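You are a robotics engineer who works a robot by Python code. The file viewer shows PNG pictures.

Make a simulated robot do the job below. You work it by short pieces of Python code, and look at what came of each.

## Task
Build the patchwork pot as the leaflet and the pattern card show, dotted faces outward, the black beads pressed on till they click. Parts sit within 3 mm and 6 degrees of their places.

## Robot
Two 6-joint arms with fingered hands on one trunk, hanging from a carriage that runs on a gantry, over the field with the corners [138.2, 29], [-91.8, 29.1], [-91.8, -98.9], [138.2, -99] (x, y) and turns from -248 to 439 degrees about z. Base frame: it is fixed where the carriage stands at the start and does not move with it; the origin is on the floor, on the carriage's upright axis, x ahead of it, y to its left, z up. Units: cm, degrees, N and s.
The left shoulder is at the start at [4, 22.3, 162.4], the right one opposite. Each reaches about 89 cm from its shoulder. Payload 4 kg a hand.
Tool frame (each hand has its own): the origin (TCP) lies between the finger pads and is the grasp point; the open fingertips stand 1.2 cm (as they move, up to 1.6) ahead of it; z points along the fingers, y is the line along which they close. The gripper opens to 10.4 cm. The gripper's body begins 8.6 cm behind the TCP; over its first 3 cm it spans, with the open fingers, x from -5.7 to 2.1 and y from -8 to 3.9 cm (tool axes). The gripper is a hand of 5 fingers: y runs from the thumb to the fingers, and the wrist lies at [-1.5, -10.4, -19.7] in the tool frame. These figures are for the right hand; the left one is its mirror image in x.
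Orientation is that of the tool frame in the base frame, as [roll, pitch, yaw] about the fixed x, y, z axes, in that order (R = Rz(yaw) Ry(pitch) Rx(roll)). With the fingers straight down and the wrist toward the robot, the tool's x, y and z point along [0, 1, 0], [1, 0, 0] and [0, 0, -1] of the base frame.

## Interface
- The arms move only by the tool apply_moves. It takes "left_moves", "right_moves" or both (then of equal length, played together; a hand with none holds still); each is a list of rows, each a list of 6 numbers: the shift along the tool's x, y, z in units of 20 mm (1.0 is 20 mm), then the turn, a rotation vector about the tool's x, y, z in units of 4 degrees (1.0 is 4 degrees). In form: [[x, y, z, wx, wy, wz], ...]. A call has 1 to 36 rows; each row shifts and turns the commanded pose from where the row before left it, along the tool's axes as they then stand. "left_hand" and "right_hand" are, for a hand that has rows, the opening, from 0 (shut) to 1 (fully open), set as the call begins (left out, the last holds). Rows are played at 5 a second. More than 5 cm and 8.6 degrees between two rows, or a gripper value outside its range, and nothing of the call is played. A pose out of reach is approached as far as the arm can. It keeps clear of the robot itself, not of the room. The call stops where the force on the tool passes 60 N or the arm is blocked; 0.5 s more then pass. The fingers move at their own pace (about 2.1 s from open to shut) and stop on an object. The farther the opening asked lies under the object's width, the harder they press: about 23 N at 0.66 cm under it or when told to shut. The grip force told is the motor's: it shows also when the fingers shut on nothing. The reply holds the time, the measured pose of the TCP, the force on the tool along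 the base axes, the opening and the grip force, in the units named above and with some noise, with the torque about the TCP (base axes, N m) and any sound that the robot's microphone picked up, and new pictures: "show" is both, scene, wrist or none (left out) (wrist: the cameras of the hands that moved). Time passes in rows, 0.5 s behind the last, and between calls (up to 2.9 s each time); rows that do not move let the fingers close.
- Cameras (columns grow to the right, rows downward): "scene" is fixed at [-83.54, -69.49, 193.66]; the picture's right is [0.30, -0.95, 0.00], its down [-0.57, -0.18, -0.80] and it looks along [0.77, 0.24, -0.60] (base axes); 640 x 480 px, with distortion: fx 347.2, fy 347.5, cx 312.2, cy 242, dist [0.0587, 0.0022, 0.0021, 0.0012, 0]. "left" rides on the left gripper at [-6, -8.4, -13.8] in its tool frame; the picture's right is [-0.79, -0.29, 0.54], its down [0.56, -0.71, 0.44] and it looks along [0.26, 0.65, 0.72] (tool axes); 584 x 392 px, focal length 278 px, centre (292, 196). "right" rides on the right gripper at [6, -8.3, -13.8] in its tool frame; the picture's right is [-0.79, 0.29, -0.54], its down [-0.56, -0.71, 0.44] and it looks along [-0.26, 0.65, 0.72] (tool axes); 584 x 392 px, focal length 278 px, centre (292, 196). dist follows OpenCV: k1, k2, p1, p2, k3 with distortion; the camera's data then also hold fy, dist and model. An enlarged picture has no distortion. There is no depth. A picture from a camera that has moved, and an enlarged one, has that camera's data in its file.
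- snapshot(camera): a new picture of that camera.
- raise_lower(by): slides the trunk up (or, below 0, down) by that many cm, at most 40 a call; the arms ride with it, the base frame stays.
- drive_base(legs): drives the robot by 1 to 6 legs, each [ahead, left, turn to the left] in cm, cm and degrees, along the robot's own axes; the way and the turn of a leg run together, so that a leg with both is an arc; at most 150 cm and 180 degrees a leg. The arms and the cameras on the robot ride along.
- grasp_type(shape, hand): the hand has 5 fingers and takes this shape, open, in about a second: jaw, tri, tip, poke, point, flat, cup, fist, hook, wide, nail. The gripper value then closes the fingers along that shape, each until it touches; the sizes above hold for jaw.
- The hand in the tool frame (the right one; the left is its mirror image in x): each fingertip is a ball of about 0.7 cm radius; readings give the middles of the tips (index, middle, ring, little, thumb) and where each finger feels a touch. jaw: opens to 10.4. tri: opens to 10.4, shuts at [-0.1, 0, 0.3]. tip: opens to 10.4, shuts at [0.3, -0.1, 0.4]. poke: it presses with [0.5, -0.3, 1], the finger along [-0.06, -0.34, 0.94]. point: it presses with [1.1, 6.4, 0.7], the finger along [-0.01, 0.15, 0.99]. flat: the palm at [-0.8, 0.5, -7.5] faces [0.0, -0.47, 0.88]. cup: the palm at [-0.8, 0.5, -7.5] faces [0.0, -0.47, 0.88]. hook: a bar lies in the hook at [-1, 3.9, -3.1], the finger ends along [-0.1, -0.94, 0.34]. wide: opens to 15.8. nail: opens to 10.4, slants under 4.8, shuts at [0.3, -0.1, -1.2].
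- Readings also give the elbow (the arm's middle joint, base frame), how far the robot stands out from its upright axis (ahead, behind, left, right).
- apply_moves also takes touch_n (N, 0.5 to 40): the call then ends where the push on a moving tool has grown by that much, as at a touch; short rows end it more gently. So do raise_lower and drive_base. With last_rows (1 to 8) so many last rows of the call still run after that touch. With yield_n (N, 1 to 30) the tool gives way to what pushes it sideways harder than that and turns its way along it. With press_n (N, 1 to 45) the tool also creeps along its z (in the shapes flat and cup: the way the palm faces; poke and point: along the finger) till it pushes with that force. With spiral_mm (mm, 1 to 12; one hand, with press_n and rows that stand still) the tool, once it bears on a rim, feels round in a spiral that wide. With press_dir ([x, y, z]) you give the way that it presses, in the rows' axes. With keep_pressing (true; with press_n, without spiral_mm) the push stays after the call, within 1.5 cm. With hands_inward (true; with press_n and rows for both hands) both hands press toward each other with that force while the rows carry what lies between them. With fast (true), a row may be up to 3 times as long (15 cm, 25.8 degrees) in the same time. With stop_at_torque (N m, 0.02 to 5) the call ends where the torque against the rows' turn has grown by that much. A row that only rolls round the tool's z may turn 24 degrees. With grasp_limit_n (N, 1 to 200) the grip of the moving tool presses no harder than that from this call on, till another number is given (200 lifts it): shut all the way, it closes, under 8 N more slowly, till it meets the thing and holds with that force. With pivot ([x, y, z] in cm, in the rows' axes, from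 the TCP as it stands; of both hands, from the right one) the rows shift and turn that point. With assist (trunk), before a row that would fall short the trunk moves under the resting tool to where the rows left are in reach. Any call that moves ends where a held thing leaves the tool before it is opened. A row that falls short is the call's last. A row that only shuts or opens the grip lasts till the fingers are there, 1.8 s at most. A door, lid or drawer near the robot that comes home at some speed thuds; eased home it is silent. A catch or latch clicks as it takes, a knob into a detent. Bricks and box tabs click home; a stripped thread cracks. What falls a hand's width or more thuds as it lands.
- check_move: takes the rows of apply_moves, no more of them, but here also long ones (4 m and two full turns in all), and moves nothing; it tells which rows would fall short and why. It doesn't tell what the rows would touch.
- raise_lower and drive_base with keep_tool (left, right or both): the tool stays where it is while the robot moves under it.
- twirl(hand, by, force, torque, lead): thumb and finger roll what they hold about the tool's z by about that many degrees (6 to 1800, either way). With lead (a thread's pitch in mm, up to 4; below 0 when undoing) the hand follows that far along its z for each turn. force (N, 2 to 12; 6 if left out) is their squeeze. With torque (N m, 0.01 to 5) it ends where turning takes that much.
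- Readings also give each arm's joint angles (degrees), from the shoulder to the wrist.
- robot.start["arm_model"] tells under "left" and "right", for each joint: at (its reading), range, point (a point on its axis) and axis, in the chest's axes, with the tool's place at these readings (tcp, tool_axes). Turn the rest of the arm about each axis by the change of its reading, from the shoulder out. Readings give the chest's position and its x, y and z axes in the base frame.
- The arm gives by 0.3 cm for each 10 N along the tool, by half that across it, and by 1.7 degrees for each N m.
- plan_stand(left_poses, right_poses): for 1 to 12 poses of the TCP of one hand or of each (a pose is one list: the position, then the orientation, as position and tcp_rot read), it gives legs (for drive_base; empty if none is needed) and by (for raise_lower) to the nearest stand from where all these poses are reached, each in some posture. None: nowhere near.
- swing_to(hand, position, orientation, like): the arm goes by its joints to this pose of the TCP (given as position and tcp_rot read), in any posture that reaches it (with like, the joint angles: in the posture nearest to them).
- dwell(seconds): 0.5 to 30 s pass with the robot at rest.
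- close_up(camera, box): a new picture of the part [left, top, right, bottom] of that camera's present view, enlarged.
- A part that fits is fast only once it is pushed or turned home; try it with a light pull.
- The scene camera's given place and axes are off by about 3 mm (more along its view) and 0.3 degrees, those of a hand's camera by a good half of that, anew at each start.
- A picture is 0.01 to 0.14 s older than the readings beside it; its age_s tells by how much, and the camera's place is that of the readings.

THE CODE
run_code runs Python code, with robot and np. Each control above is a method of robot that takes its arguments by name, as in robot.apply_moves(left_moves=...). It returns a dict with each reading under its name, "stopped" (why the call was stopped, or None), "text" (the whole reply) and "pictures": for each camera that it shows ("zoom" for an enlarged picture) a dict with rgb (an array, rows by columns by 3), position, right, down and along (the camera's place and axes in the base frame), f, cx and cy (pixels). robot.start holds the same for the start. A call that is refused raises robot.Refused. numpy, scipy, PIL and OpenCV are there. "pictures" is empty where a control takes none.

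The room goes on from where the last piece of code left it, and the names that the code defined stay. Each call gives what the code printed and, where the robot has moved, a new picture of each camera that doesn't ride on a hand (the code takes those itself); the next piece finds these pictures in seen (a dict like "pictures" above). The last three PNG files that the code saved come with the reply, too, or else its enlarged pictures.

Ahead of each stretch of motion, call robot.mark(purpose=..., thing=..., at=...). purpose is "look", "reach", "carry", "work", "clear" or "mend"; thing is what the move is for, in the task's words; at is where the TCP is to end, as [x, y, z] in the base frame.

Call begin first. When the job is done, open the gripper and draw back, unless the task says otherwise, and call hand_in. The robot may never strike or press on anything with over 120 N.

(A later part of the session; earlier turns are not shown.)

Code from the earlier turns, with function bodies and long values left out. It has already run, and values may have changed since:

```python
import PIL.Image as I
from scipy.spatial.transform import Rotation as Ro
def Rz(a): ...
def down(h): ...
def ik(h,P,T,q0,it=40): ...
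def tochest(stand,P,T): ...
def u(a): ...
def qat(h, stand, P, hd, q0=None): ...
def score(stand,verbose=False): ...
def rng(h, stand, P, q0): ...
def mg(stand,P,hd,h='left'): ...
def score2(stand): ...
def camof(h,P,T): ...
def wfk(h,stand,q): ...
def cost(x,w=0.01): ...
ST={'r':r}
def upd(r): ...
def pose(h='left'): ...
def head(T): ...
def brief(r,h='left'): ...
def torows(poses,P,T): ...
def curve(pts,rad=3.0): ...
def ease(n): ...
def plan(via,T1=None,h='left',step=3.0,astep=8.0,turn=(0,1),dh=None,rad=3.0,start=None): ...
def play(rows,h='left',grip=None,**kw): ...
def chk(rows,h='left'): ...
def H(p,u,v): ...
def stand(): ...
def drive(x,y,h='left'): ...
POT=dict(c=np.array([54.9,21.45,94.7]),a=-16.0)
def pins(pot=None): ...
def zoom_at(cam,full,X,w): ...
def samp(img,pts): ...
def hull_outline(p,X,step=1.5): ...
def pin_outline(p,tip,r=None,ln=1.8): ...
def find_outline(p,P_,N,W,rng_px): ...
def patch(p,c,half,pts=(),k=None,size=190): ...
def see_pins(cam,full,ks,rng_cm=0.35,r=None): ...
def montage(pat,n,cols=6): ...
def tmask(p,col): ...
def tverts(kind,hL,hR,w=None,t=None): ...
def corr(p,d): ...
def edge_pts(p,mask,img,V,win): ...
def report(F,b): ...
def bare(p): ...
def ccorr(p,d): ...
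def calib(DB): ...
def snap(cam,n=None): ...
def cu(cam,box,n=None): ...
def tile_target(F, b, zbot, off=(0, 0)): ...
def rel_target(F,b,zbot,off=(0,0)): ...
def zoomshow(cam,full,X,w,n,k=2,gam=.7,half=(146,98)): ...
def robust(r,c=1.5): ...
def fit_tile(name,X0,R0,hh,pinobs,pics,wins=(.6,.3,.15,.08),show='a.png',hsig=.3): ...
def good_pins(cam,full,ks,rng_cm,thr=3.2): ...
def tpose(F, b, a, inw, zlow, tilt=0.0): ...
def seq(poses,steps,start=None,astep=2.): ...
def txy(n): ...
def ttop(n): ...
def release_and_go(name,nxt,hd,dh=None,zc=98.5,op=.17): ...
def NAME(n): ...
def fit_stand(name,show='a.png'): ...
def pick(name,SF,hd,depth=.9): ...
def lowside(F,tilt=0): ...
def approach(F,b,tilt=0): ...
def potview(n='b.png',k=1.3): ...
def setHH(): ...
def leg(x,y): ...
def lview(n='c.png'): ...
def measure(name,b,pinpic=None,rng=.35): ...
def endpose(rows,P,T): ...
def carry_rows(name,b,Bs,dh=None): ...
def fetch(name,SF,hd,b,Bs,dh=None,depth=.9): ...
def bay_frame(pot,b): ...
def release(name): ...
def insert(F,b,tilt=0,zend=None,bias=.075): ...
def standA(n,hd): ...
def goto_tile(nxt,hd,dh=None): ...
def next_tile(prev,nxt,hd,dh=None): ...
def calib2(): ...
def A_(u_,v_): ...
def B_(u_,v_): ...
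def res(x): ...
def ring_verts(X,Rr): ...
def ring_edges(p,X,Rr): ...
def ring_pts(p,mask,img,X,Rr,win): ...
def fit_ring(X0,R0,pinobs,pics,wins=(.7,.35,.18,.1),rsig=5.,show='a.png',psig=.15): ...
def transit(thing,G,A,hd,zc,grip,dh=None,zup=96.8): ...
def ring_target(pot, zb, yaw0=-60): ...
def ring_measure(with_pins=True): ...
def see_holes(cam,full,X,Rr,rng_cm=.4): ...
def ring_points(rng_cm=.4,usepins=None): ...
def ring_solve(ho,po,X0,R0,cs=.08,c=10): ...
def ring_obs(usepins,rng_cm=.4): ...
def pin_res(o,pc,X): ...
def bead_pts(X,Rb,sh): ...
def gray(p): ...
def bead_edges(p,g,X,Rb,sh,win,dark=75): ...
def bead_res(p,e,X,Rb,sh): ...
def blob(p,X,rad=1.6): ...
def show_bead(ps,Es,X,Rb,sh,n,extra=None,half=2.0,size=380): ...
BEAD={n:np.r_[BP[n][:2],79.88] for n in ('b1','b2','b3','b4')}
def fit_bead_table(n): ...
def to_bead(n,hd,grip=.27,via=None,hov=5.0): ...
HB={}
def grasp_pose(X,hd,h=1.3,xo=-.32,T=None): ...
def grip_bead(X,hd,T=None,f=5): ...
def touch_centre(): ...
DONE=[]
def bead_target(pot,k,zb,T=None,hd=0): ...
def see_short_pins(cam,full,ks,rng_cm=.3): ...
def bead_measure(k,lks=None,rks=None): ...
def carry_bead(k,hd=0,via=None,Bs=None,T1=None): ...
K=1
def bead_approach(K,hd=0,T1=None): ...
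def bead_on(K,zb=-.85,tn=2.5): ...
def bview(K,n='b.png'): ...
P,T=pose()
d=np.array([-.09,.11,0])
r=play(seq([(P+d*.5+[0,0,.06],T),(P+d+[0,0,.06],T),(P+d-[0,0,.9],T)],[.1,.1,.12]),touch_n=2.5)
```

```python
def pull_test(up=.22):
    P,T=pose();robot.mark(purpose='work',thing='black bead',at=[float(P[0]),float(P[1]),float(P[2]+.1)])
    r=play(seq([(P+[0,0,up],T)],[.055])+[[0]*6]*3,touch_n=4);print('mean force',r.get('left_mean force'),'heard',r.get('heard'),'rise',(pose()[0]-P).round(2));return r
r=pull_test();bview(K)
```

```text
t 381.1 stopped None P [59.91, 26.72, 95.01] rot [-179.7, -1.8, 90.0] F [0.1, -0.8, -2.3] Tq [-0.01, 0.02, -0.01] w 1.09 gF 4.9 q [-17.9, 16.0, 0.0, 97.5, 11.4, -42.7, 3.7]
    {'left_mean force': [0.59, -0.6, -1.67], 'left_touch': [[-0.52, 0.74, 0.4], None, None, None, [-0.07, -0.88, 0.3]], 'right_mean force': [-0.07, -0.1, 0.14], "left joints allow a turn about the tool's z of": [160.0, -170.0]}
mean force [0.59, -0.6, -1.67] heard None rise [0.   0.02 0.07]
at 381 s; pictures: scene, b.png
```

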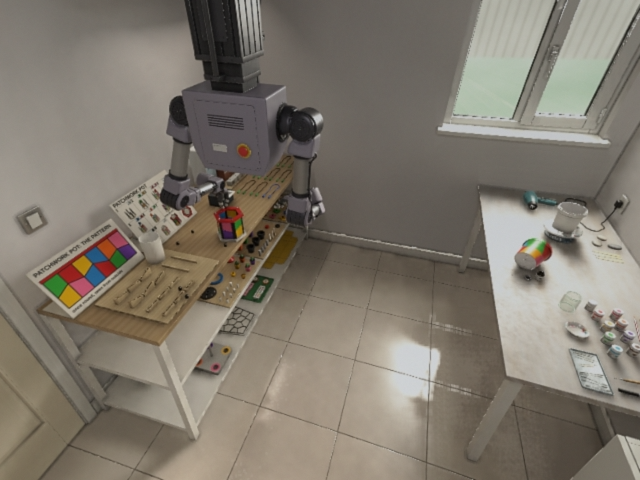

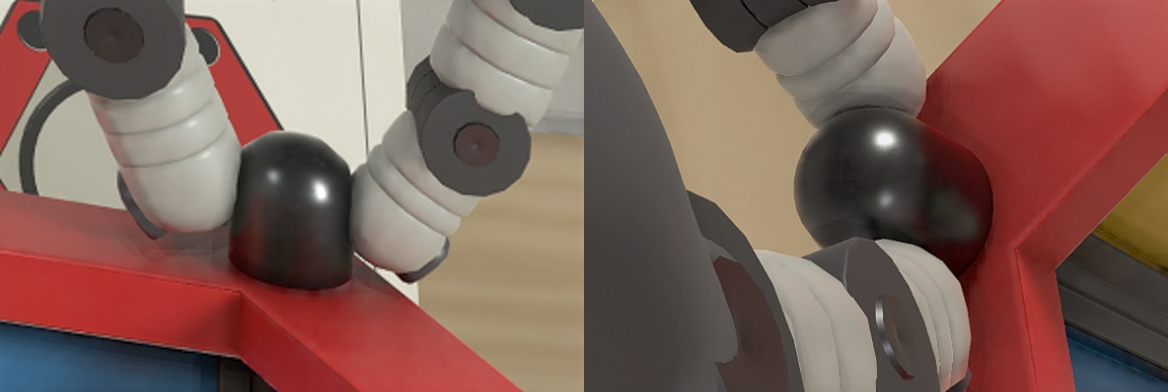

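```python
DONE.append(K)
def let_go(thing='black bead',g=.26):
    P,T=pose();robot.mark(purpose='clear',thing=thing,at=[float(P[0]),float(P[1]),98.0])
    r=play([[0]*6]*2,grip=g);print(r.get('left_touch'),r.get('heard'))
def to_bead(n,hd,grip=None,via=None,hov=4.5,T1=None,A=None):
    P,T=pose();G,T1=grasp_pose(BEAD[n],hd,T=T1);robot.mark(purpose='reach',thing='black bead',at=[float(v) for v in G])
    rows=plan([np.r_[P[:2],97.6]],T,step=1.5)[:-1];st=endpose(rows,P,T)
    if A is None: rows+=plan([np.r_[P[:2],98.6]]+(via or [])+[np.r_[G[:2],98],G+[0,0,hov]],T1,start=st,step=2.8,rad=4,turn=(.03,.7))
    else: rows+=plan([np.r_[P[:2],98.6],np.r_[G[:2]+stand()[:2]-A,98.5]],T1,start=st,step=2.8,rad=2,turn=(.03,1))
    c=robot.check_move(left_moves=rows[:36]);print(len(rows),c['text'][:400].split('left fingertips')[0])
    if 'every row is in reach' not in c['text']: return None
    if A is None:
        P1,T2=endpose(rows,P,T);c=robot.check_move(left_moves=rows[:35]+torows([(G,T2)],*endpose(rows[:35],P,T)))
        if 'every row is in reach' not in c['text']: print(c['text'][:400]);return None
    r=play(rows,grip=grip)
    if r['stopped']: return None
    if A is not None:
        r=drive(*A);r=play(plan([G+[0,0,hov]],T1,step=2.4))
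    return fit_bead_table(n)
let_go();XB=to_bead('b1',40);potview('b.png',1.0);
```

```text
t 382.7 stopped None P [59.87, 26.67, 95.07] rot [-179.7, -1.8, 90.0] F [-1.1, 0.3, 0.1] Tq [0.0, 0.02, -0.02] w 2.83 gF 0.0 q [-18.0, 16.0, 0.0, 97.7, 11.4, -42.8, 3.8]
    {'left_mean force': [0.22, 0.09, -0.51], 'right_mean force': [-0.01, 0.19, -0.11], "left joints allow a turn about the tool's z of": [160.0, -170.0]}
None None
14 every row is in reach

t 386.0 stopped None P [49.79, 43.58, 85.76] rot [-179.9, 0.1, 130.0] F [-0.4, 0.5, 0.3] Tq [-0.03, -0.02, -0.01] w 2.83 gF 0.1 q [-20.0, 24.6, 0.0, 64.1, -17.7, -19.7, 69.4]
    {"left joints allow a turn about the tool's z of": [10.0, -120.0]}
b1 [49.88 43.3  80.02  0.    0.    0.  ] [80]
at 386 s; pictures: scene, a.png, b.png
```

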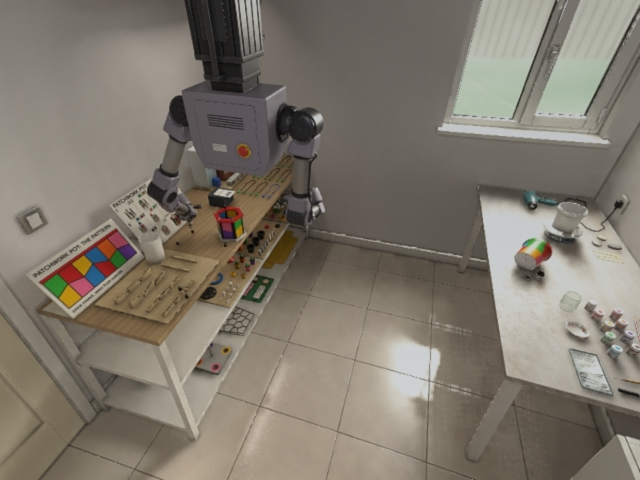

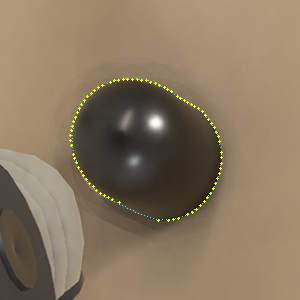

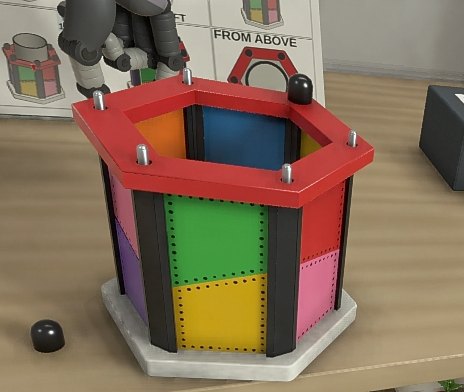

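```python
XB[2]=80.02;ok=grip_bead(XB,40);print(ok)
K=2
if ok:
    touch_centre();HB['X'][2]=1.22
    if carry_bead(K): pot=bead_measure(K)
```

```text
t 388.9 stopped None P [49.81, 43.66, 81.3] rot [179.9, -0.1, 130.0] F [-0.2, -0.4, -0.8] Tq [-0.01, -0.03, 0.01] w 2.83 gF 0.2 q [-11.6, 25.0, 0.0, 39.0, -70.8, -3.8, 121.1]
    {"left joints allow a turn about the tool's z of": [0.0, 0.0]}
t 390.6 stopped None P [49.81, 43.66, 81.32] rot [179.9, 0.0, 130.0] F [-0.3, -0.4, 0.6] Tq [0.02, 0.0, 0.01] w 1.04 gF 4.9 q [-11.6, 25.0, 0.0, 39.1, -70.6, -3.7, 120.9]
    {'left_mean force': [0.09, 0.16, 0.41], 'left_touch': [[-0.66, 0.83, 0.38], None, None, None, [0.01, -0.72, 0.34]], 'right_mean force': [0.22, 0.08, 0.07], "left joints allow a turn about the tool's z of": [0.0, 0.0]}
[[-0.66, 1.14, 0.38], [0.97, -0.4, -5.42], [2.65, -0.75, -6.18], [4.18, -1.01, -6.64], [0.11, -1.28, 0.29]]
bead in tool [-0.33 -0.18  1.3 ]
True
16 every row is in reach

t 394.3 stopped None P [53.3, 28.2, 98.35] rot [179.6, 0.1, 89.9] F [-0.8, -0.3, 0.0] Tq [0.04, -0.01, 0.0] w 1.03 gF 4.5 q [-32.5, 25.3, 0.0, 109.8, 13.5, -38.9, 13.4]
    {'left_touch': [[-0.64, 0.81, 0.4], None, None, None, [-0.05, -0.77, 0.32]], "left joints allow a turn about the tool's z of": [130.0, -140.0]}
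bead bottom - pin tip [ 0.16 -0.22  2.6 ] axis [1.3 1.4] in tool [-0.22  0.12  1.15] pot {'c': array([55.03, 21.63, 94.6 ]), 'a': np.float64(-15.036084551563862)} [71, 75]
pin res [('l0', [-1.7, 1.4]), ('l2', [0.3, -0.6]), ('l3', [-0.1, -7.6]), ('l4', [0.7, -8.7]), ('l5', [0.1, -0.1]), ('r0', [0.1, 0.4]), ('r2', [-0.4, 1.0]), ('r3', [0.1, 0.1]), ('r4', [0.3, 0.3]), ('r5', [-0.9, 0.9])] {'left': [0.03, -0.01, -0.04, -0.0, 0.07, 0.1], 'right': [-0.04, -0.03, 0.04, 0.1, 0.09, -0.07]}
at 394 s; pictures: scene, a.png
```

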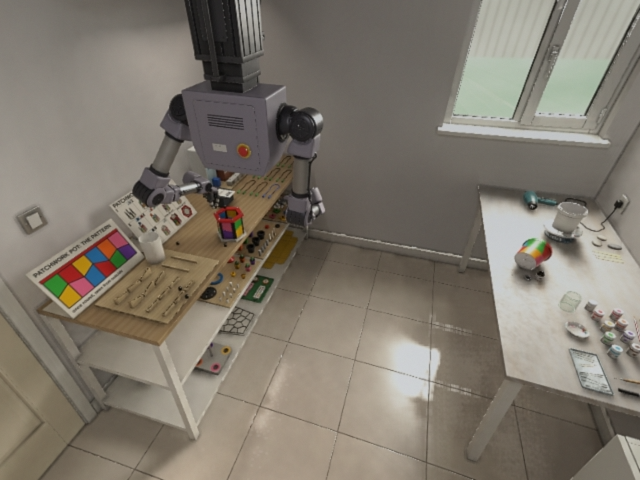

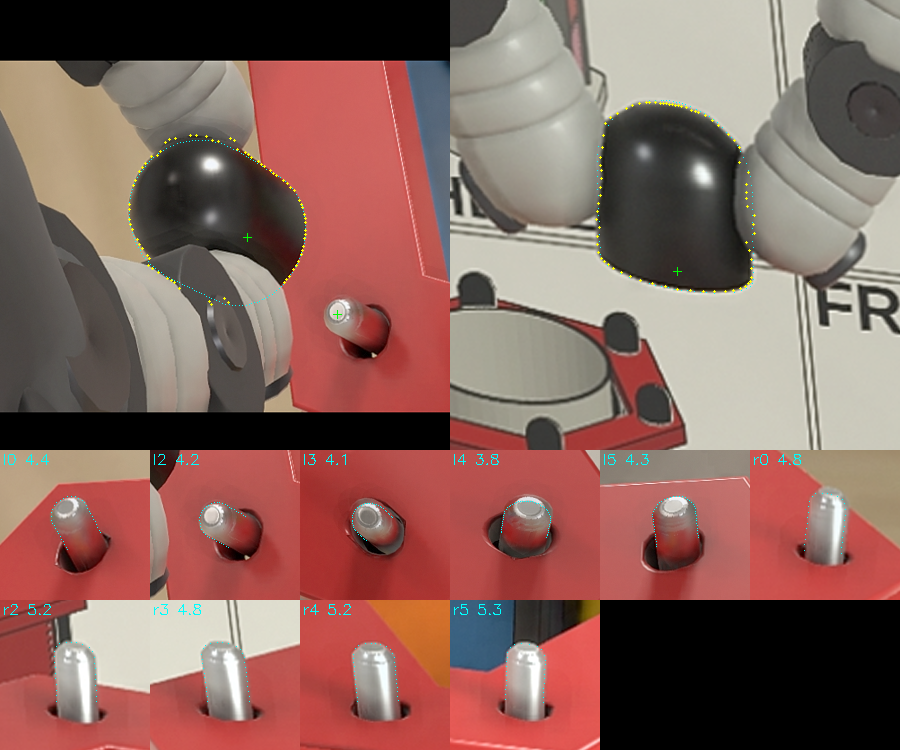

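```python
def bead_approach(K,hd=0,T1=None):
    P1,T1=bead_target(POT,K,1.3,hd=hd,T=T1);P2,_=bead_target(POT,K,.3,T=T1)
    return play(seq([(P1,T1),(P2,T1)],[.5,.3])+[[0]*6]*2,touch_n=2.5)
r=bead_approach(K);pot=bead_measure(K,lks=[0,5,3,4],rks=[0,2,3,4,5])
```

```text
t 396.2 stopped None P [52.96, 28.63, 95.91] rot [178.8, -1.6, 89.9] F [-0.2, 0.1, -0.5] Tq [0.0, 0.04, 0.01] w 1.13 gF 5.0 q [-31.4, 22.1, 0.0, 104.7, 11.1, -34.7, 10.7]
    {'left_mean force': [0.45, -0.24, -0.38], 'left_touch': [[-0.66, 0.71, 0.41], None, None, None, [-0.12, -0.64, 0.34]], 'right_mean force': [0.31, 0.23, 0.41], "left joints allow a turn about the tool's z of": [140.0, -160.0]}
bead bottom - pin tip [-0.19  0.16  0.17] axis [ 1.  -3.4] in tool [-0.31  0.07  1.15] pot {'c': array([55.01, 21.62, 94.59]), 'a': np.float64(-14.996267165335075)} [63, 71]
pin res [('l0', [-1.1, 0.8]), ('l5', [0.5, 0.3]), ('l3', [-0.3, -3.9]), ('l4', [0.3, -1.5]), ('r0', [0.4, 1.1]), ('r2', [-0.1, -1.5]), ('r3', [0.3, 0.8]), ('r4', [0.1, 0.9]), ('r5', [-0.8, 1.6])] {'left': [0.06, 0.08, 0.1, -0.02, 0.13, 0.1], 'right': [-0.05, -0.06, 0.03, 0.14, 0.05, -0.04]}
at 396 s; pictures: scene, a.png
```

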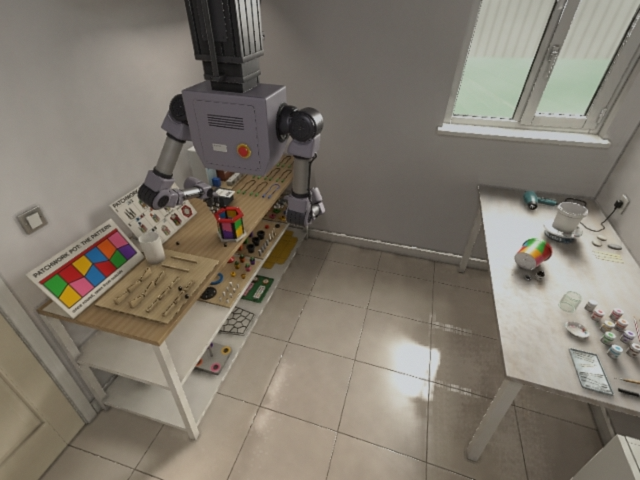

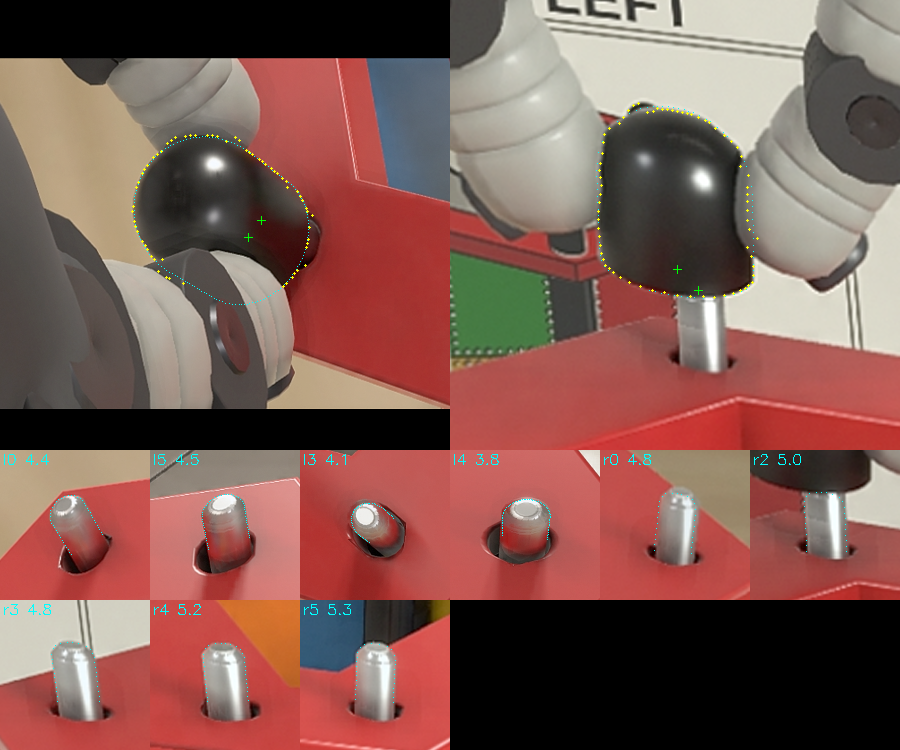

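```python
def bead_on(K,gain=.8,tn=2.8,lift=0.):
    P,T=pose();d=pins()[K]-(P+T@HB['X']);dz=d[2];d[2]=0;d*=gain
    r=play(seq([(P+d+[0,0,lift],T),(P+d+[0,0,dz-.95],T)],[.1,.13]),touch_n=tn)
    print('heard',r.get('heard'),'bead bottom rel. tip approx',(pose()[0]+pose()[1]@HB['X']-pins()[K]).round(2));return r
r=bead_on(K);bview(K)
```

```text
t 399.3 stopped stopped in row 11 (left hand): the force on the tool changed by as much as was asked; the commanded pose now lies on the row's line, as far along as the tool got P [53.28, 28.33, 94.94] rot [178.8, -1.5, 89.9] F [0.0, -1.0, 0.3] Tq [-0.02, -0.01, 0.0] w 1.25 gF 4.7 q [-30.1, 20.9, 0.0, 102.5, 11.4, -33.9, 9.1]
    {'left_touch': [[-0.55, 0.68, 0.2], None, None, None, [-0.14, -0.81, 0.29]], "left joints allow a turn about the tool's z of": [150.0, -170.0], 'heard': 'snap', 'stopped in row 11 (left hand)': "the force on the tool changed by as much as was asked; the commanded pose now lies on the row's line, as far along as the tool got"}
heard snap bead bottom rel. tip approx [ 0.13 -0.14 -0.8 ]
at 399 s; pictures: scene, b.png
```

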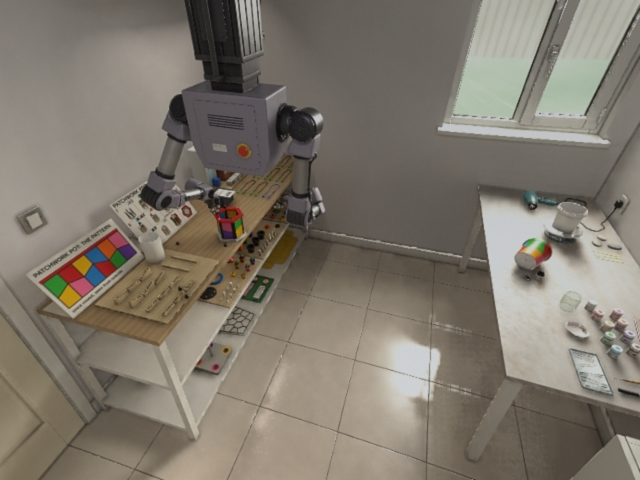

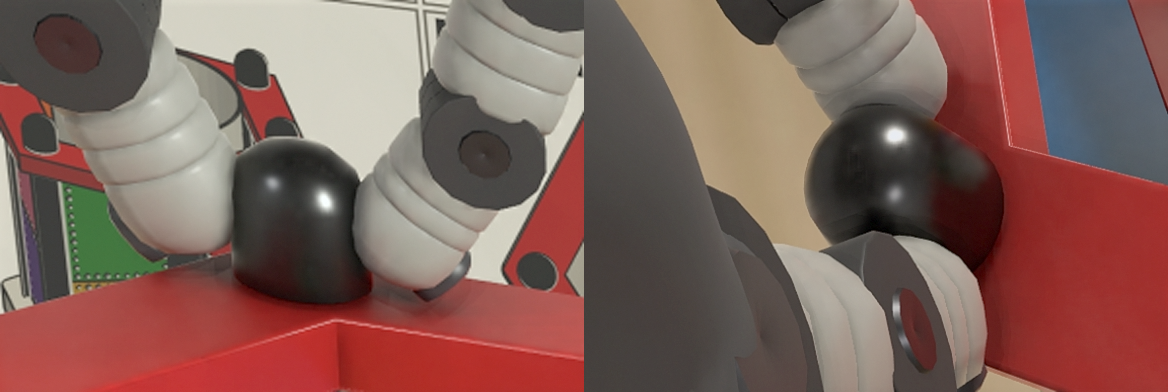

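```python
r=pull_test();bview(K,'c.png')
if r['left_mean force'][2]<-.8:
    DONE.append(K);let_go();XB=to_bead('b2',55);potview('b.png',1.0)
```

```text
t 400.9 stopped None P [53.15, 28.41, 95.01] rot [178.8, -1.6, 89.9] F [0.9, -0.1, -2.8] Tq [0.02, -0.01, -0.02] w 1.25 gF 5.3 q [-30.3, 21.0, 0.0, 102.8, 11.3, -33.9, 9.3]
    {'left_mean force': [0.88, 0.02, -1.97], 'left_touch': [[-0.57, 0.68, 0.35], None, None, None, [-0.15, -0.86, 0.26]], 'right_mean force': [0.14, 0.07, 0.04], "left joints allow a turn about the tool's z of": [150.0, -160.0]}
mean force [0.88, 0.02, -1.97] heard None rise [-0.13  0.08  0.07]
t 402.5 stopped None P [53.16, 28.59, 95.04] rot [178.8, -1.5, 89.9] F [-0.6, 0.3, 0.2] Tq [0.03, -0.02, -0.02] w 2.58 gF 0.0 q [-30.4, 21.2, 0.0, 103.0, 11.3, -34.0, 9.4]
    {'left_mean force': [0.03, 0.23, -0.66], 'right_mean force': [-0.15, 0.09, -0.11], "left joints allow a turn about the tool's z of": [150.0, -160.0]}
None None
15 every row is in reach

t 405.9 stopped None P [37.84, 44.66, 85.92] rot [179.7, 0.3, 145.1] F [0.7, -0.4, -0.2] Tq [0.02, 0.02, 0.0] w 2.59 gF 0.0 q [-35.2, 26.6, 0.0, 67.1, -40.3, -22.0, 110.4]
    {"left joints allow a turn about the tool's z of": [10.0, -140.0]}
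b2 [38.02 44.71 79.99  0.16  0.   -0.09] [85, 66]
at 406 s; pictures: scene, c.png, a.png, b.png
```

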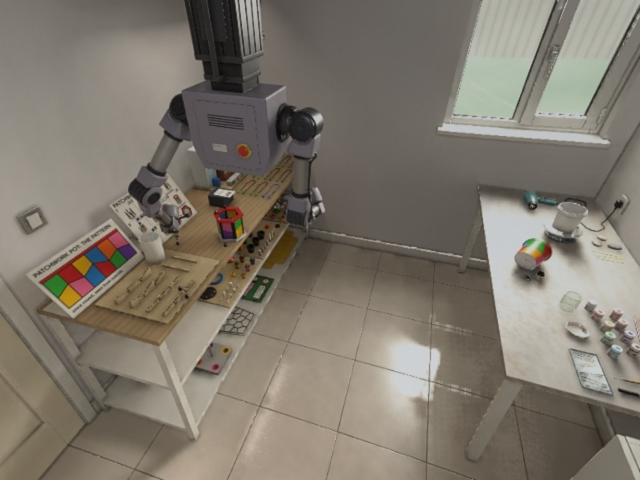

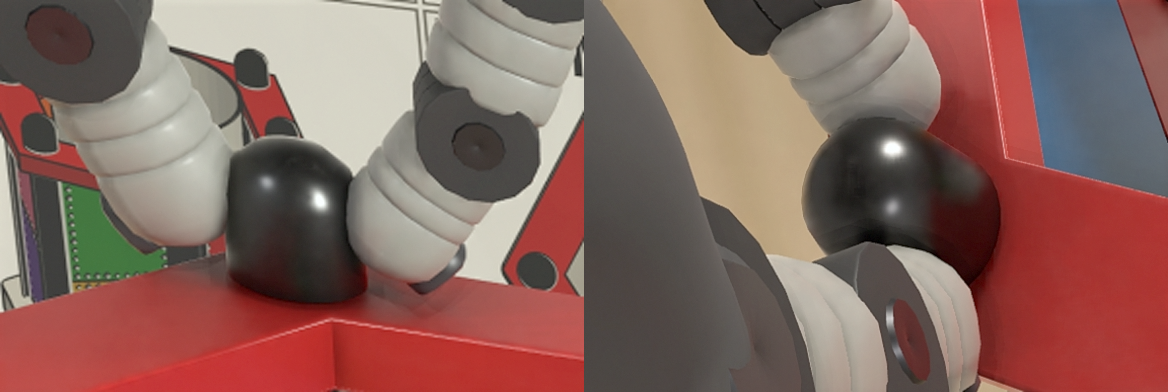

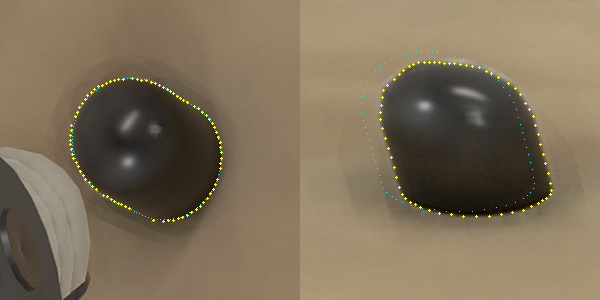

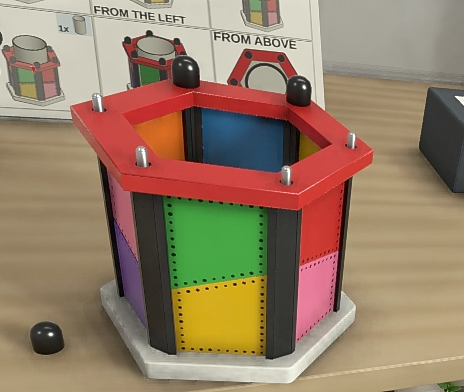

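```python
XB[2]=80.02;ok=grip_bead(XB,55);print(ok)
K=0
if ok:
    touch_centre();HB['X'][2]=1.18
    if carry_bead(K): pot=bead_measure(K)
```

```text
t 408.6 stopped None P [37.9, 44.98, 81.3] rot [-180.0, 0.0, 145.1] F [0.0, 0.1, -0.3] Tq [0.0, 0.01, 0.01] w 2.59 gF 0.1 q [-26.4, 25.3, 0.0, 48.0, -66.0, -13.1, 133.8]
    {"left joints allow a turn about the tool's z of": [0.0, -120.0]}
t 410.1 stopped None P [37.87, 44.99, 81.3] rot [-179.9, 0.0, 145.1] F [-1.0, -0.1, -0.9] Tq [-0.02, 0.0, 0.03] w 0.99 gF 4.6 q [-26.5, 25.3, 0.0, 48.0, -65.9, -13.1, 133.7]
    {'left_mean force': [-0.01, -0.01, -0.01], 'left_touch': [[-0.46, 0.57, 0.39], None, None, None, [-0.15, -0.9, 0.14]], 'right_mean force': [-0.09, 0.05, 0.0], "left joints allow a turn about the tool's z of": [0.0, -120.0]}
[[-0.56, 1.05, 0.47], [1.05, -0.39, -5.26], [2.58, -0.73, -6.05], [4.19, -0.98, -6.55], [0.18, -1.42, 0.32]]
bead in tool [-0.28 -0.14  1.28]
True
23 every row is in reach

t 415.2 stopped None P [61.76, 20.15, 98.06] rot [-179.9, 0.1, 89.8] F [0.1, 0.1, 0.9] Tq [-0.03, -0.02, -0.02] w 1.12 gF 4.5 q [-15.5, 6.2, 0.0, 103.9, 5.1, -51.6, 1.8]
    {'left_touch': [[-0.58, 0.66, 0.23], None, None, None, [-0.23, -0.85, 0.22]], "left joints allow a turn about the tool's z of": [130.0, -150.0]}
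bead bottom - pin tip [0.15 0.02 2.47] axis [1.9 5.1] in tool [-0.27 -0.    1.01] pot {'c': array([55.02, 21.58, 94.58]), 'a': np.float64(-14.629724066026272)} [59, 70]
pin res [('l0', [0.3, -0.7]), ('l5', [-0.1, 0.5]), ('r0', [-0.6, 0.5]), ('r3', [-0.4, 0.1]), ('r4', [0.8, 0.3]), ('r5', [-0.3, 1.1])] {'left': [-0.07, 0.08, 0.08, 0.05, -0.06, -0.07], 'right': [0.03, -0.07, 0.05, 0.05, -0.01, 0.02]}
at 415 s; pictures: scene, a.png
```

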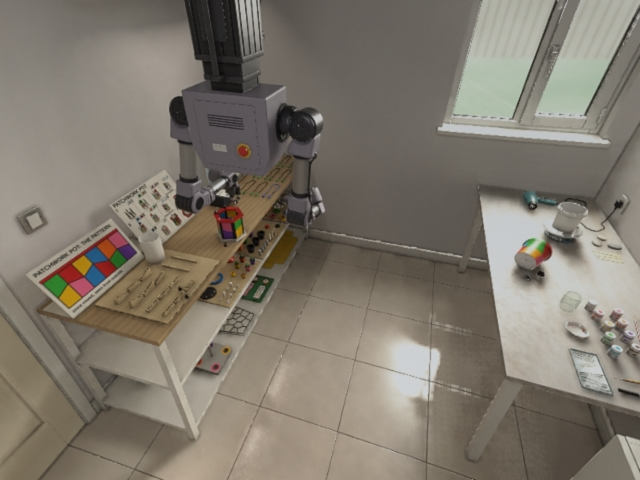

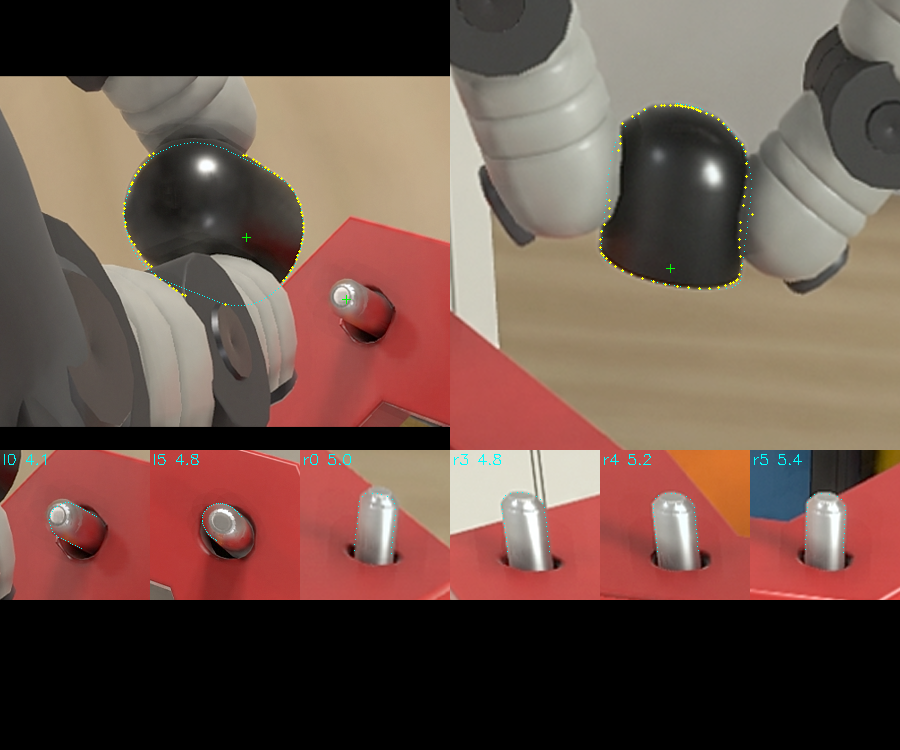

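```python
def half_tilt(hd=0,g=.6):
    T0=down(hd);ax=T0@HB['R'][:,2];w=np.cross(ax,[0,0,1]);return Ro.from_rotvec(w*g).as_matrix()@T0
def bead_approach(K,hd=0,T1=None):
    T1=half_tilt(hd) if T1 is None else T1
    P,T=pose();d=pins()[K]-(P+T@HB['X']);d[2]=0;n=np.linalg.norm(d);back=-d/max(n,1e-6)*min(n*.5,.1)
    P1,T1=bead_target(POT,K,1.3,T=T1);P2,_=bead_target(POT,K,.3,T=T1)
    return play(seq([(P1+back,T1),(P2+back,T1)],[.5,.3])+[[0]*6]*2,touch_n=2.5)
r=bead_approach(K);pot=bead_measure(K,lks=[5,4],rks=[0,3,4,5])
```

```text
t 417.2 stopped None P [61.79, 20.17, 95.91] rot [179.1, -3.3, 90.2] F [0.4, -0.6, 0.5] Tq [0.02, -0.02, 0.01] w 1.02 gF 5.1 q [-15.4, 3.5, 0.0, 99.1, -1.1, -45.8, 1.9]
    {'left_mean force': [-0.18, 0.44, -0.04], 'left_touch': [[-0.49, 0.57, 0.25], None, None, None, [-0.2, -0.92, 0.21]], 'right_mean force': [0.04, 0.07, -0.28], "left joints allow a turn about the tool's z of": [170.0, -170.0]}
bead bottom - pin tip [0.05 0.11 0.31] axis [ 1.9 -3.9] in tool [-0.24 -0.2   0.98] pot {'c': array([54.98, 21.61, 94.6 ]), 'a': np.float64(-14.74897887364221)} [63, 63]
pin res [('l5', [0.1, -0.2]), ('r0', [-0.1, 0.0]), ('r3', [0.0, -0.2]), ('r4', [0.3, 0.0]), ('r5', [-0.8, 0.8])] {'left': [0.09, 0.03, -0.04, -0.01, -0.03, 0.06], 'right': [-0.04, -0.04, 0.05, 0.05, 0.02, -0.03]}
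at 417 s; pictures: scene, a.png
```

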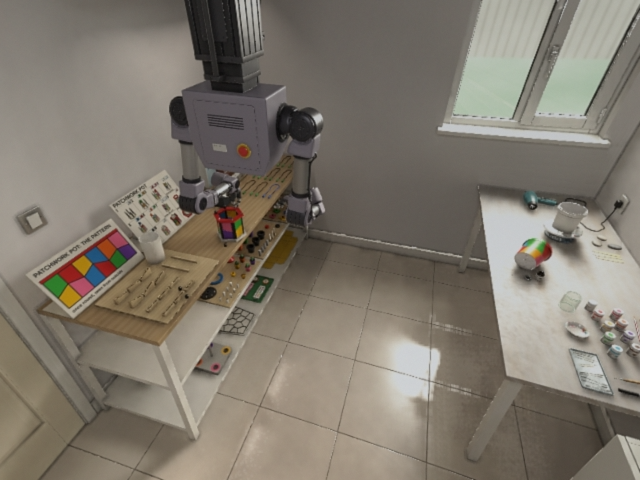

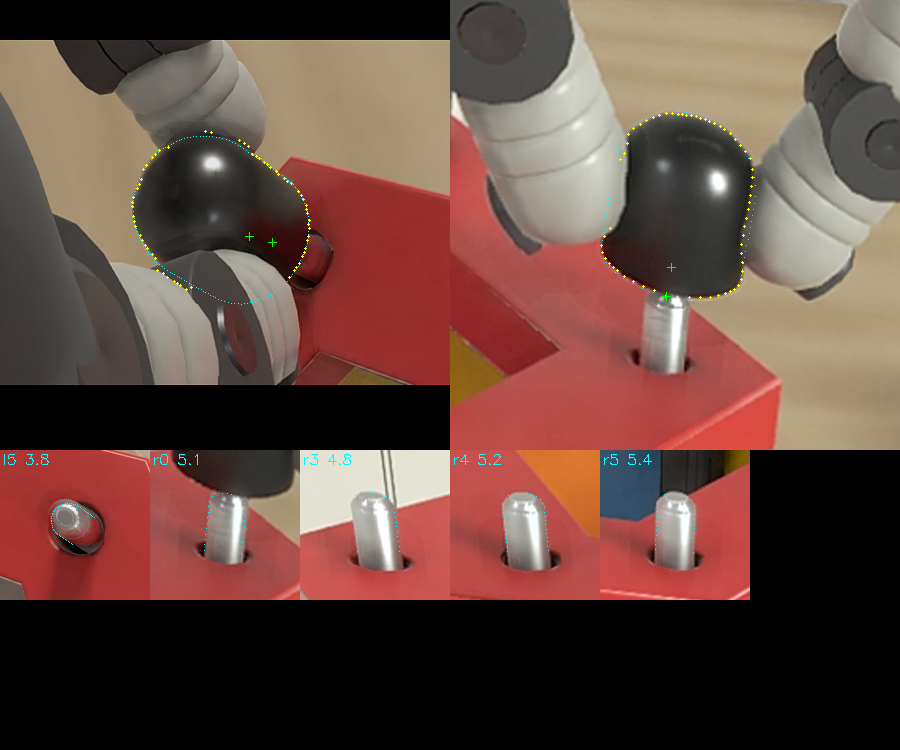

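```python
r=bead_on(K,gain=.5);bview(K)
```

```text
t 420.0 stopped stopped in row 11 (left hand): the force on the tool changed by as much as was asked; the commanded pose now lies on the row's line, as far along as the tool got P [61.74, 20.09, 94.78] rot [179.2, -3.3, 90.3] F [-0.1, -0.2, -1.1] Tq [-0.05, -0.06, 0.0] w 0.89 gF 4.7 q [-15.0, 3.3, 0.0, 96.7, -1.3, -43.9, 1.9]
    {'left_touch': [[-0.64, 0.54, 0.4], None, None, None, [-0.03, -1.03, 0.28]], "left joints allow a turn about the tool's z of": [170.0, -170.0], 'heard': 'snap', 'stopped in row 11 (left hand)': "the force on the tool changed by as much as was asked; the commanded pose now lies on the row's line, as far along as the tool got"}
heard snap bead bottom rel. tip approx [-0.    0.03 -0.82]
at 420 s; pictures: scene, b.png
```

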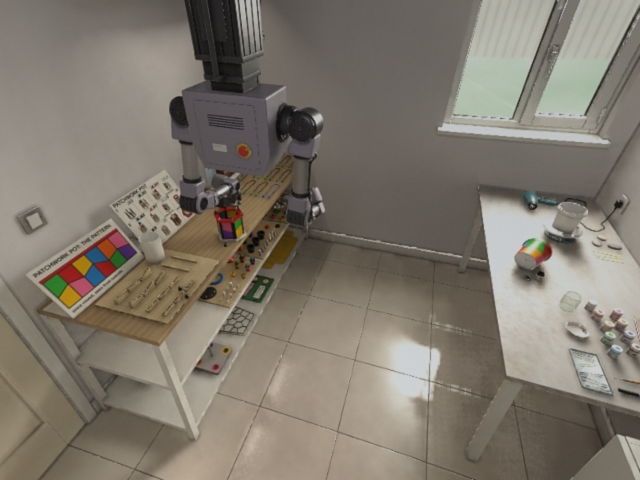

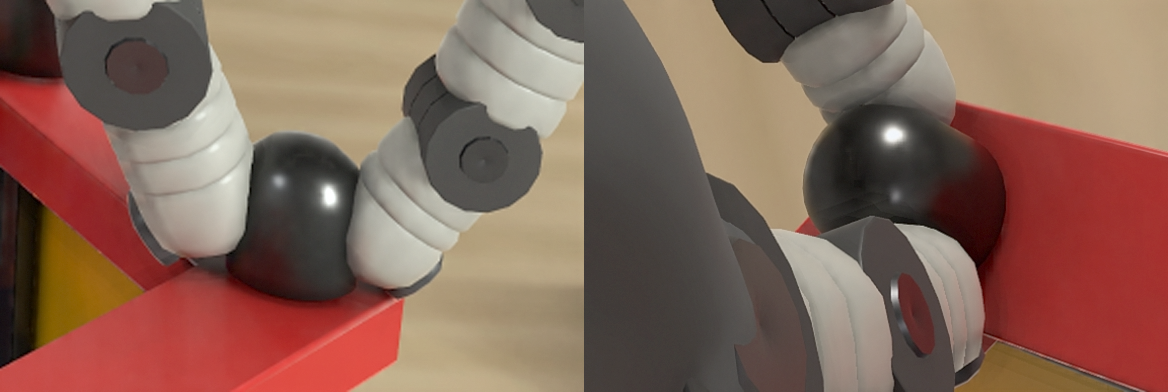

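```python
r=pull_test()
def hexd(X,rad,z0,z1):
    d=X[:,:2]-POT['c'][:2];h=np.max([d@u(POT['a']+30+60*k)[:2] for k in range(6)],axis=0)-rad*np.cos(np.pi/6);v=np.maximum(z0-X[:,2],X[:,2]-z1)
    return np.where((h>0)&(v>0),np.hypot(h,v),np.maximum(h,v))
HP=[(-.7,2.2,.4,.75),(-1.,3.6,-1.5,.85),(-1.3,4.8,-3.5,.95),(-1.3,3.8,-6,1.),(-1.3,2.8,-8.6,1.1),(0,-2.3,.3,.75),(0,-3.9,-1.6,1.),(-.3,-5.6,-4.5,1.3),(-.4,-6,-9,2),(1,3.6,-3.4,.95),(3,3.3,-3.6,.95),(4.9,2.8,-4.3,.9),(4.8,2.5,-8.6,1),(4.7,-1,-10,1),(-1.1,0,-11.6,1.1),(-1,-3,-14,1.5),(4.6,-4,-14,1.3),(1.5,-7,-16,4),(1.5,-10.4,-19.7,4.5),(-6.2,-9,-14.5,2.6)]
HP=np.array(HP)
def clearance(G,T):
    X=G+HP[:,:3]@T.T;d=np.min([hexd(X,7.5,80,93),hexd(X,8.2,92.8,93.7),hexd(X,7.7,93.7,95.5),hexd(X,8.5,80,81.6)],axis=0)-HP[:,3]
    return d.min().round(1),int(d.argmin()),(X[2:,2]-HP[2:,3]-80)[np.arange(len(X)-2)!=3].min().round(1)
X=BEAD['b3']
for hd in (80,95,105,115,-60,-75,-90):
    for lean in (0,10,15,20,25):
        T=down(hd)@Ro.from_rotvec([0,np.radians(-lean if hd>0 else lean),0]).as_matrix();G,_=grasp_pose(X,hd,T=T)
        q=np.array(ST['r']['left_joint angles'])
        for f in np.linspace(0,1,8): q,e=ik('left',*tochest(stand(),G+[0,0,15*(1-f)],Rz(-hd*(1-f))@T),q)
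        print(hd,lean,'up',(-T[:,2]).round(2),'clear',min(clearance(G+[0,0,dz],T) for dz in (0,2,4,6,8,10,12)),q.round(),round(e,2))
```

```text
t 421.8 stopped None P [61.72, 20.26, 94.98] rot [179.1, -3.5, 90.3] F [-0.2, -0.1, -4.1] Tq [-0.01, 0.05, 0.02] w 0.88 gF 4.6 q [-15.2, 3.6, 0.0, 97.1, -1.1, -44.1, 1.9]
    {'left_mean force': [0.53, -0.46, -3.55], 'left_touch': [[-0.54, 0.44, 0.31], None, None, None, [-0.12, -0.86, 0.18]], 'right_mean force': [-0.24, -0.07, 0.01], "left joints allow a turn about the tool's z of": [170.0, -170.0]}
mean force [0.53, -0.46, -3.55] heard None rise [-0.02  0.17  0.2 ]
80 0 up [-0. -0.  1.] clear (np.float64(-0.1), 2, np.float64(9.9)) [-20.  -7.   0.  63. -60. -52. 120.] 0.0
80 10 up [-0.17  0.03  0.98] clear (np.float64(0.4), 2, np.float64(9.8)) [-23.  -6.   0.  63. -68. -43. 134.] 0.0
80 15 up [-0.25  0.04  0.97] clear (np.float64(0.7), 2, np.float64(9.8)) [-25.  -4.   0.  61. -74. -39. 144.] 0.0
80 20 up [-0.34  0.06  0.94] clear (np.float64(1.0), 2, np.float64(9.7)) [-26.  -3.   0.  60. -82. -35. 156.] 0.0
80 25 up [-0.42  0.07  0.91] clear (np.float64(1.3), 2, np.float64(9.6)) [-27.  -1.   0.  57. -92. -33. 170.] 0.01
95 0 up [ 0. -0.  1.] clear (np.float64(1.0), 2, np.float64(9.9)) [-16.  -8.   0.  61. -54. -61. 127.] 0.01
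95 10 up [-0.17 -0.02  0.98] clear (np.float64(1.6), 2, np.float64(9.8)) [-20.  -8.   0.  61. -62. -53. 140.] 0.01
95 15 up [-0.26 -0.02  0.97] clear (np.float64(1.9), 0, np.float64(1.8)) [-21.  -7.   0.  60. -68. -49. 149.] 0.01
95 20 up [-0.34 -0.03  0.94] clear (np.float64(1.9), 0, np.float64(1.7)) [-23.  -7.   0.  58. -74. -46. 158.] 0.01
95 25 up [-0.42 -0.04  0.91] clear (np.float64(1.9), 0, np.float64(1.6)) [-23.  -6.   0.  56. -82. -44. 169.] 0.01
105 0 up [ 0. -0.  1.] clear (np.float64(0.4), 19, np.float64(1.9)) [-13.  -9.   0.  59. -49. -67. 133.] 0.01
105 10 up [-0.17 -0.04  0.98] clear (np.float64(1.9), 19, np.float64(1.8)) [-17.  -9.   0.  60. -58. -59. 145.] 0.01
105 15 up [-0.25 -0.07  0.97] clear (np.float64(2.3), 0, np.float64(1.8)) [-19.  -9.   0.  58. -63. -56. 152.] 0.01
105 20 up [-0.33 -0.09  0.94] clear (np.float64(2.3), 0, np.float64(1.7)) [-20.  -8.   0.  57. -69. -53. 161.] 0.01
105 25 up [-0.41 -0.11  0.91] clear (np.float64(2.3), 0, np.float64(1.6)) [-20.  -8.   0.  54. -76. -50. 171.] 0.01
115 0 up [ 0. -0.  1.] clear (np.float64(-1.3), 19, np.float64(1.9)) [-10.  -9.   0.  58. -44. -72. 138.] 0.01
115 10 up [-0.16 -0.07  0.98] clear (np.float64(0.6), 19, np.float64(1.8)) [-14. -10.   0.  58. -53. -65. 150.] 0.01
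115 15 up [-0.23 -0.11  0.97] clear (np.float64(1.5), 19, np.float64(1.8)) [-16. -10.   0.  57. -59. -62. 157.] 0.01
115 20 up [-0.31 -0.14  0.94] clear (np.float64(2.4), 19, np.float64(1.7)) [-17. -10.   0.  55. -64. -59. 165.] 0.01
115 25 up [-0.38 -0.18  0.91] clear (np.float64(2.6), 5, np.float64(1.6)) [-17. -10.   0.  52. -71. -57. 172.] 0.6
-60 0 up [-0.  0.  1.] clear (np.float64(-2.4), 11, np.float64(1.9)) [-19.  17.   0.  77.  63. -50. -91.] 0.0
-60 10 up [-0.15 -0.09  0.98] clear (np.float64(-1.6), 11, np.float64(9.9)) [-24.  15.   0.  81.  63. -41. -98.] 0.0
-60 15 up [-0.22 -0.13  0.97] clear (np.float64(-1.2), 11, np.float64(9.9)) [ -26.   14.    0.   82.   64.  -36. -102.] 0.01
-60 20 up [-0.3  -0.17  0.94] clear (np.float64(-1.1), 11, np.float64(7.9)) [ -28.   14.    0.   83.   66.  -31. -108.] 0.01
-60 25 up [-0.37 -0.21  0.91] clear (np.float64(-0.6), 11, np.float64(7.9)) [ -29.   13.    0.   83.   71.  -26. -116.] 0.01
-75 0 up [-0.  0.  1.] clear (np.float64(-1.8), 11, np.float64(5.9)) [ -15.   17.    0.   74.   62.  -60. -102.] 0.01
-75 10 up [-0.17 -0.04  0.98] clear (np.float64(-1.1), 11, np.float64(9.9)) [ -21.   17.    0.   79.   65.  -51. -110.] 0.01
-75 15 up [-0.25 -0.07  0.97] clear (np.float64(-0.9), 11, np.float64(7.9)) [ -23.   17.    0.   80.   67.  -47. -115.] 0.01
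-75 20 up [-0.33 -0.09  0.94] clear (np.float64(-0.5), 11, np.float64(7.9)) [ -25.   17.    0.   80.   71.  -42. -121.] 0.01
-75 25 up [-0.41 -0.11  0.91] clear (np.float64(0.1), 11, np.float64(7.9)) [ -26.   17.    0.   80.   76.  -38. -129.] 0.01
-90 0 up [-0.  0.  1.] clear (np.float64(-1.8), 13, np.float64(1.9)) [ -11.   16.    0.   70.   57.  -70. -113.] 0.01
-90 10 up [-0.17  0.    0.98] clear (np.float64(-0.5), 13, np.float64(3.9)) [ -16.   17.    0.   75.   63.  -62. -121.] 0.01
-90 15 up [-0.26  0.    0.97] clear (np.float64(-0.1), 11, np.float64(7.9)) [ -19.   18.    0.   76.   67.  -57. -126.] 0.01
-90 20 up [-0.34  0.    0.94] clear (np.float64(0.4), 11, np.float64(7.9)) [ -21.   18.    0.   77.   71.  -53. -132.] 0.01
-90 25 up [-0.42  0.    0.91] clear (np.float64(0.9), 11, np.float64(7.9)) [ -22.   19.    0.   77.   77.  -50. -139.] 0.01
at 422 s; pictures: scene
```

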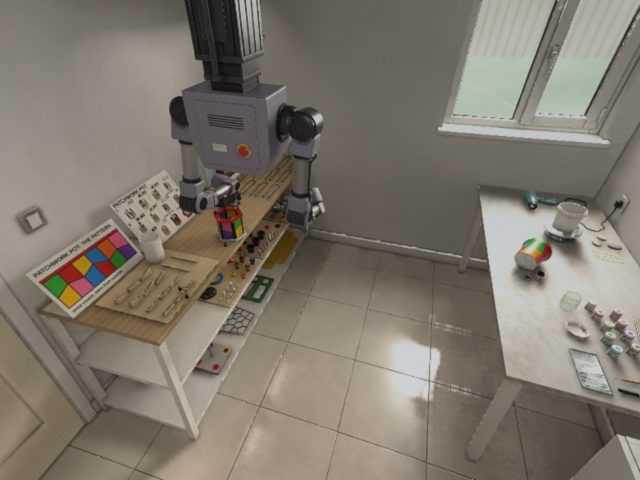

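```python
DONE.append(K);let_go()
TL=down(100)@Ro.from_rotvec([0,np.radians(-12),0]).as_matrix();G,_=grasp_pose(BEAD['b3'],100,T=TL);upv=-TL[:,2]
P,T=pose();robot.mark(purpose='mend',thing='black bead that slid away',at=[float(v) for v in G])
rows=plan([np.r_[P[:2],97.6]],T,step=1.5)[:-1];st=endpose(rows,P,T)
rows+=plan([np.r_[P[:2],98.8],G+upv*17.5,G+upv*4.5],TL,start=st,step=2.6,rad=3,turn=(.03,.62),dh=100-head(T))
Pn,Tn=P,T;cl_=[]
for row in rows: Pn,Tn=endpose([row],Pn,Tn);cl_.append(clearance(Pn,Tn)[0])
print(len(rows),np.array(cl_))
c=robot.check_move(left_moves=rows+torows([(G,TL)],Pn,Tn));print(c['text'][:500])
```

```text
t 423.4 stopped None P [61.66, 20.3, 95.15] rot [179.1, -3.5, 90.2] F [0.0, -0.1, -0.8] Tq [-0.01, 0.0, 0.0] w 2.77 gF 0.1 q [-15.3, 3.6, 0.0, 97.3, -1.1, -44.3, 1.9]
    {'left_mean force': [0.43, -0.26, -1.06], 'right_mean force': [-0.11, -0.03, -0.06], "left joints allow a turn about the tool's z of": [170.0, -170.0]}
None None
24 [-0.2  0.4  1.6  2.1  2.1  2.1  2.1  2.   2.   2.   2.   1.9  2.5  3.8  5.2  5.9  5.6  5.   4.6  4.2  3.8  3.8  3.8  3.7]
left hand would fall short: row 10, 11, 12, 13, 14, 15 (row 10: the arm would meet the robot's body; short by 0.7 cm and 3.0 degrees; another posture of the arm reaches the last pose; with assist the robot looks for a place from which the rows are in reach)
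left fingertips at the last pose, as now bent (base frame): [[44.4, 21.2, 80.9], [42.2, 18.4, 85.6], [40.5, 17.8, 86.1], [38.9, 17.2, 86.4], [44.5, 17.1, 80.9]]
at 423 s; pictures: scene
```

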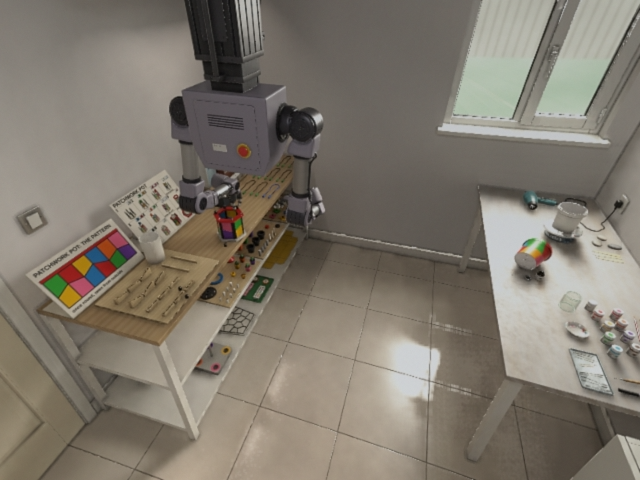

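```python
best=None
for via,tn in [([[39.5,26,98.3],[40,23,90]],.85),([[39,28,98.3],[39.5,24,90]],.85),([[38,30,98.3],[39,25,90]],.9)]:
    rows=plan([np.r_[P[:2],97.6]],T,step=1.5)[:-1];st=endpose(rows,P,T)
    rows+=plan([np.r_[P[:2],99]]+via+[G+upv*4.5],TL,start=st,step=2.6,rad=3,turn=(.03,tn),dh=100-head(T))
    Pn,Tn=P,T;cl_=[]
    for row in rows: Pn,Tn=endpose([row],Pn,Tn);cl_.append(clearance(Pn,Tn)[0])
    c=robot.check_move(left_moves=rows+torows([(G,TL)],Pn,Tn));print(len(rows),np.array(cl_),c['text'][:200].split('left fingertips')[0])
    if 'every row is in reach' in c['text'] and min(cl_[3:])>1.5: best=rows;break
if best:
    r=play(best);XB=fit_bead_table('b3');potview('b.png',1.2)
```

```text
18 [-0.2  0.8  2.2  2.3  2.2  2.1  2.1  2.   2.2  3.8  5.8  6.5  5.8  5.4  5.5  4.5  4.   3.7] left hand would fall short: row 18 (row 18: the arm would meet the robot's body; short by 0.9 cm and 0.0 degrees; another posture of the arm reaches the last pose; with assist the robot looks for a pl
19 [-0.2  0.8  2.2  2.3  2.2  2.1  2.1  2.   2.4  4.1  5.9  7.3  7.1  6.8  6.4  5.5  4.5  4.   3.7] left hand would fall short: row 19 (row 19: the arm would meet the robot's body; short by 0.5 cm and 0.0 degrees; another posture of the arm reaches the last pose; with assist the robot looks for a pl
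20 [-0.2  0.8  2.2  2.3  2.2  2.1  2.1  2.   2.6  4.5  6.6  8.4  8.4  7.5  7.4  7.1  5.4  4.5  4.   3.7] every row is in reach

t 428.0 stopped None P [43.07, 18.92, 85.57] rot [-179.7, 11.8, -170.1] F [-0.7, 0.4, 1.3] Tq [0.01, 0.03, 0.01] w 2.8 gF 0.0 q [-25.6, -10.7, 0.0, 74.5, -59.5, -58.3, 136.4]
    {"left joints allow a turn about the tool's z of": [90.0, 0.0]}
b3 [44.13 19.7  80.01  0.22 -0.   -0.07] [88, 66]
at 428 s; pictures: scene, a.png, b.png
```

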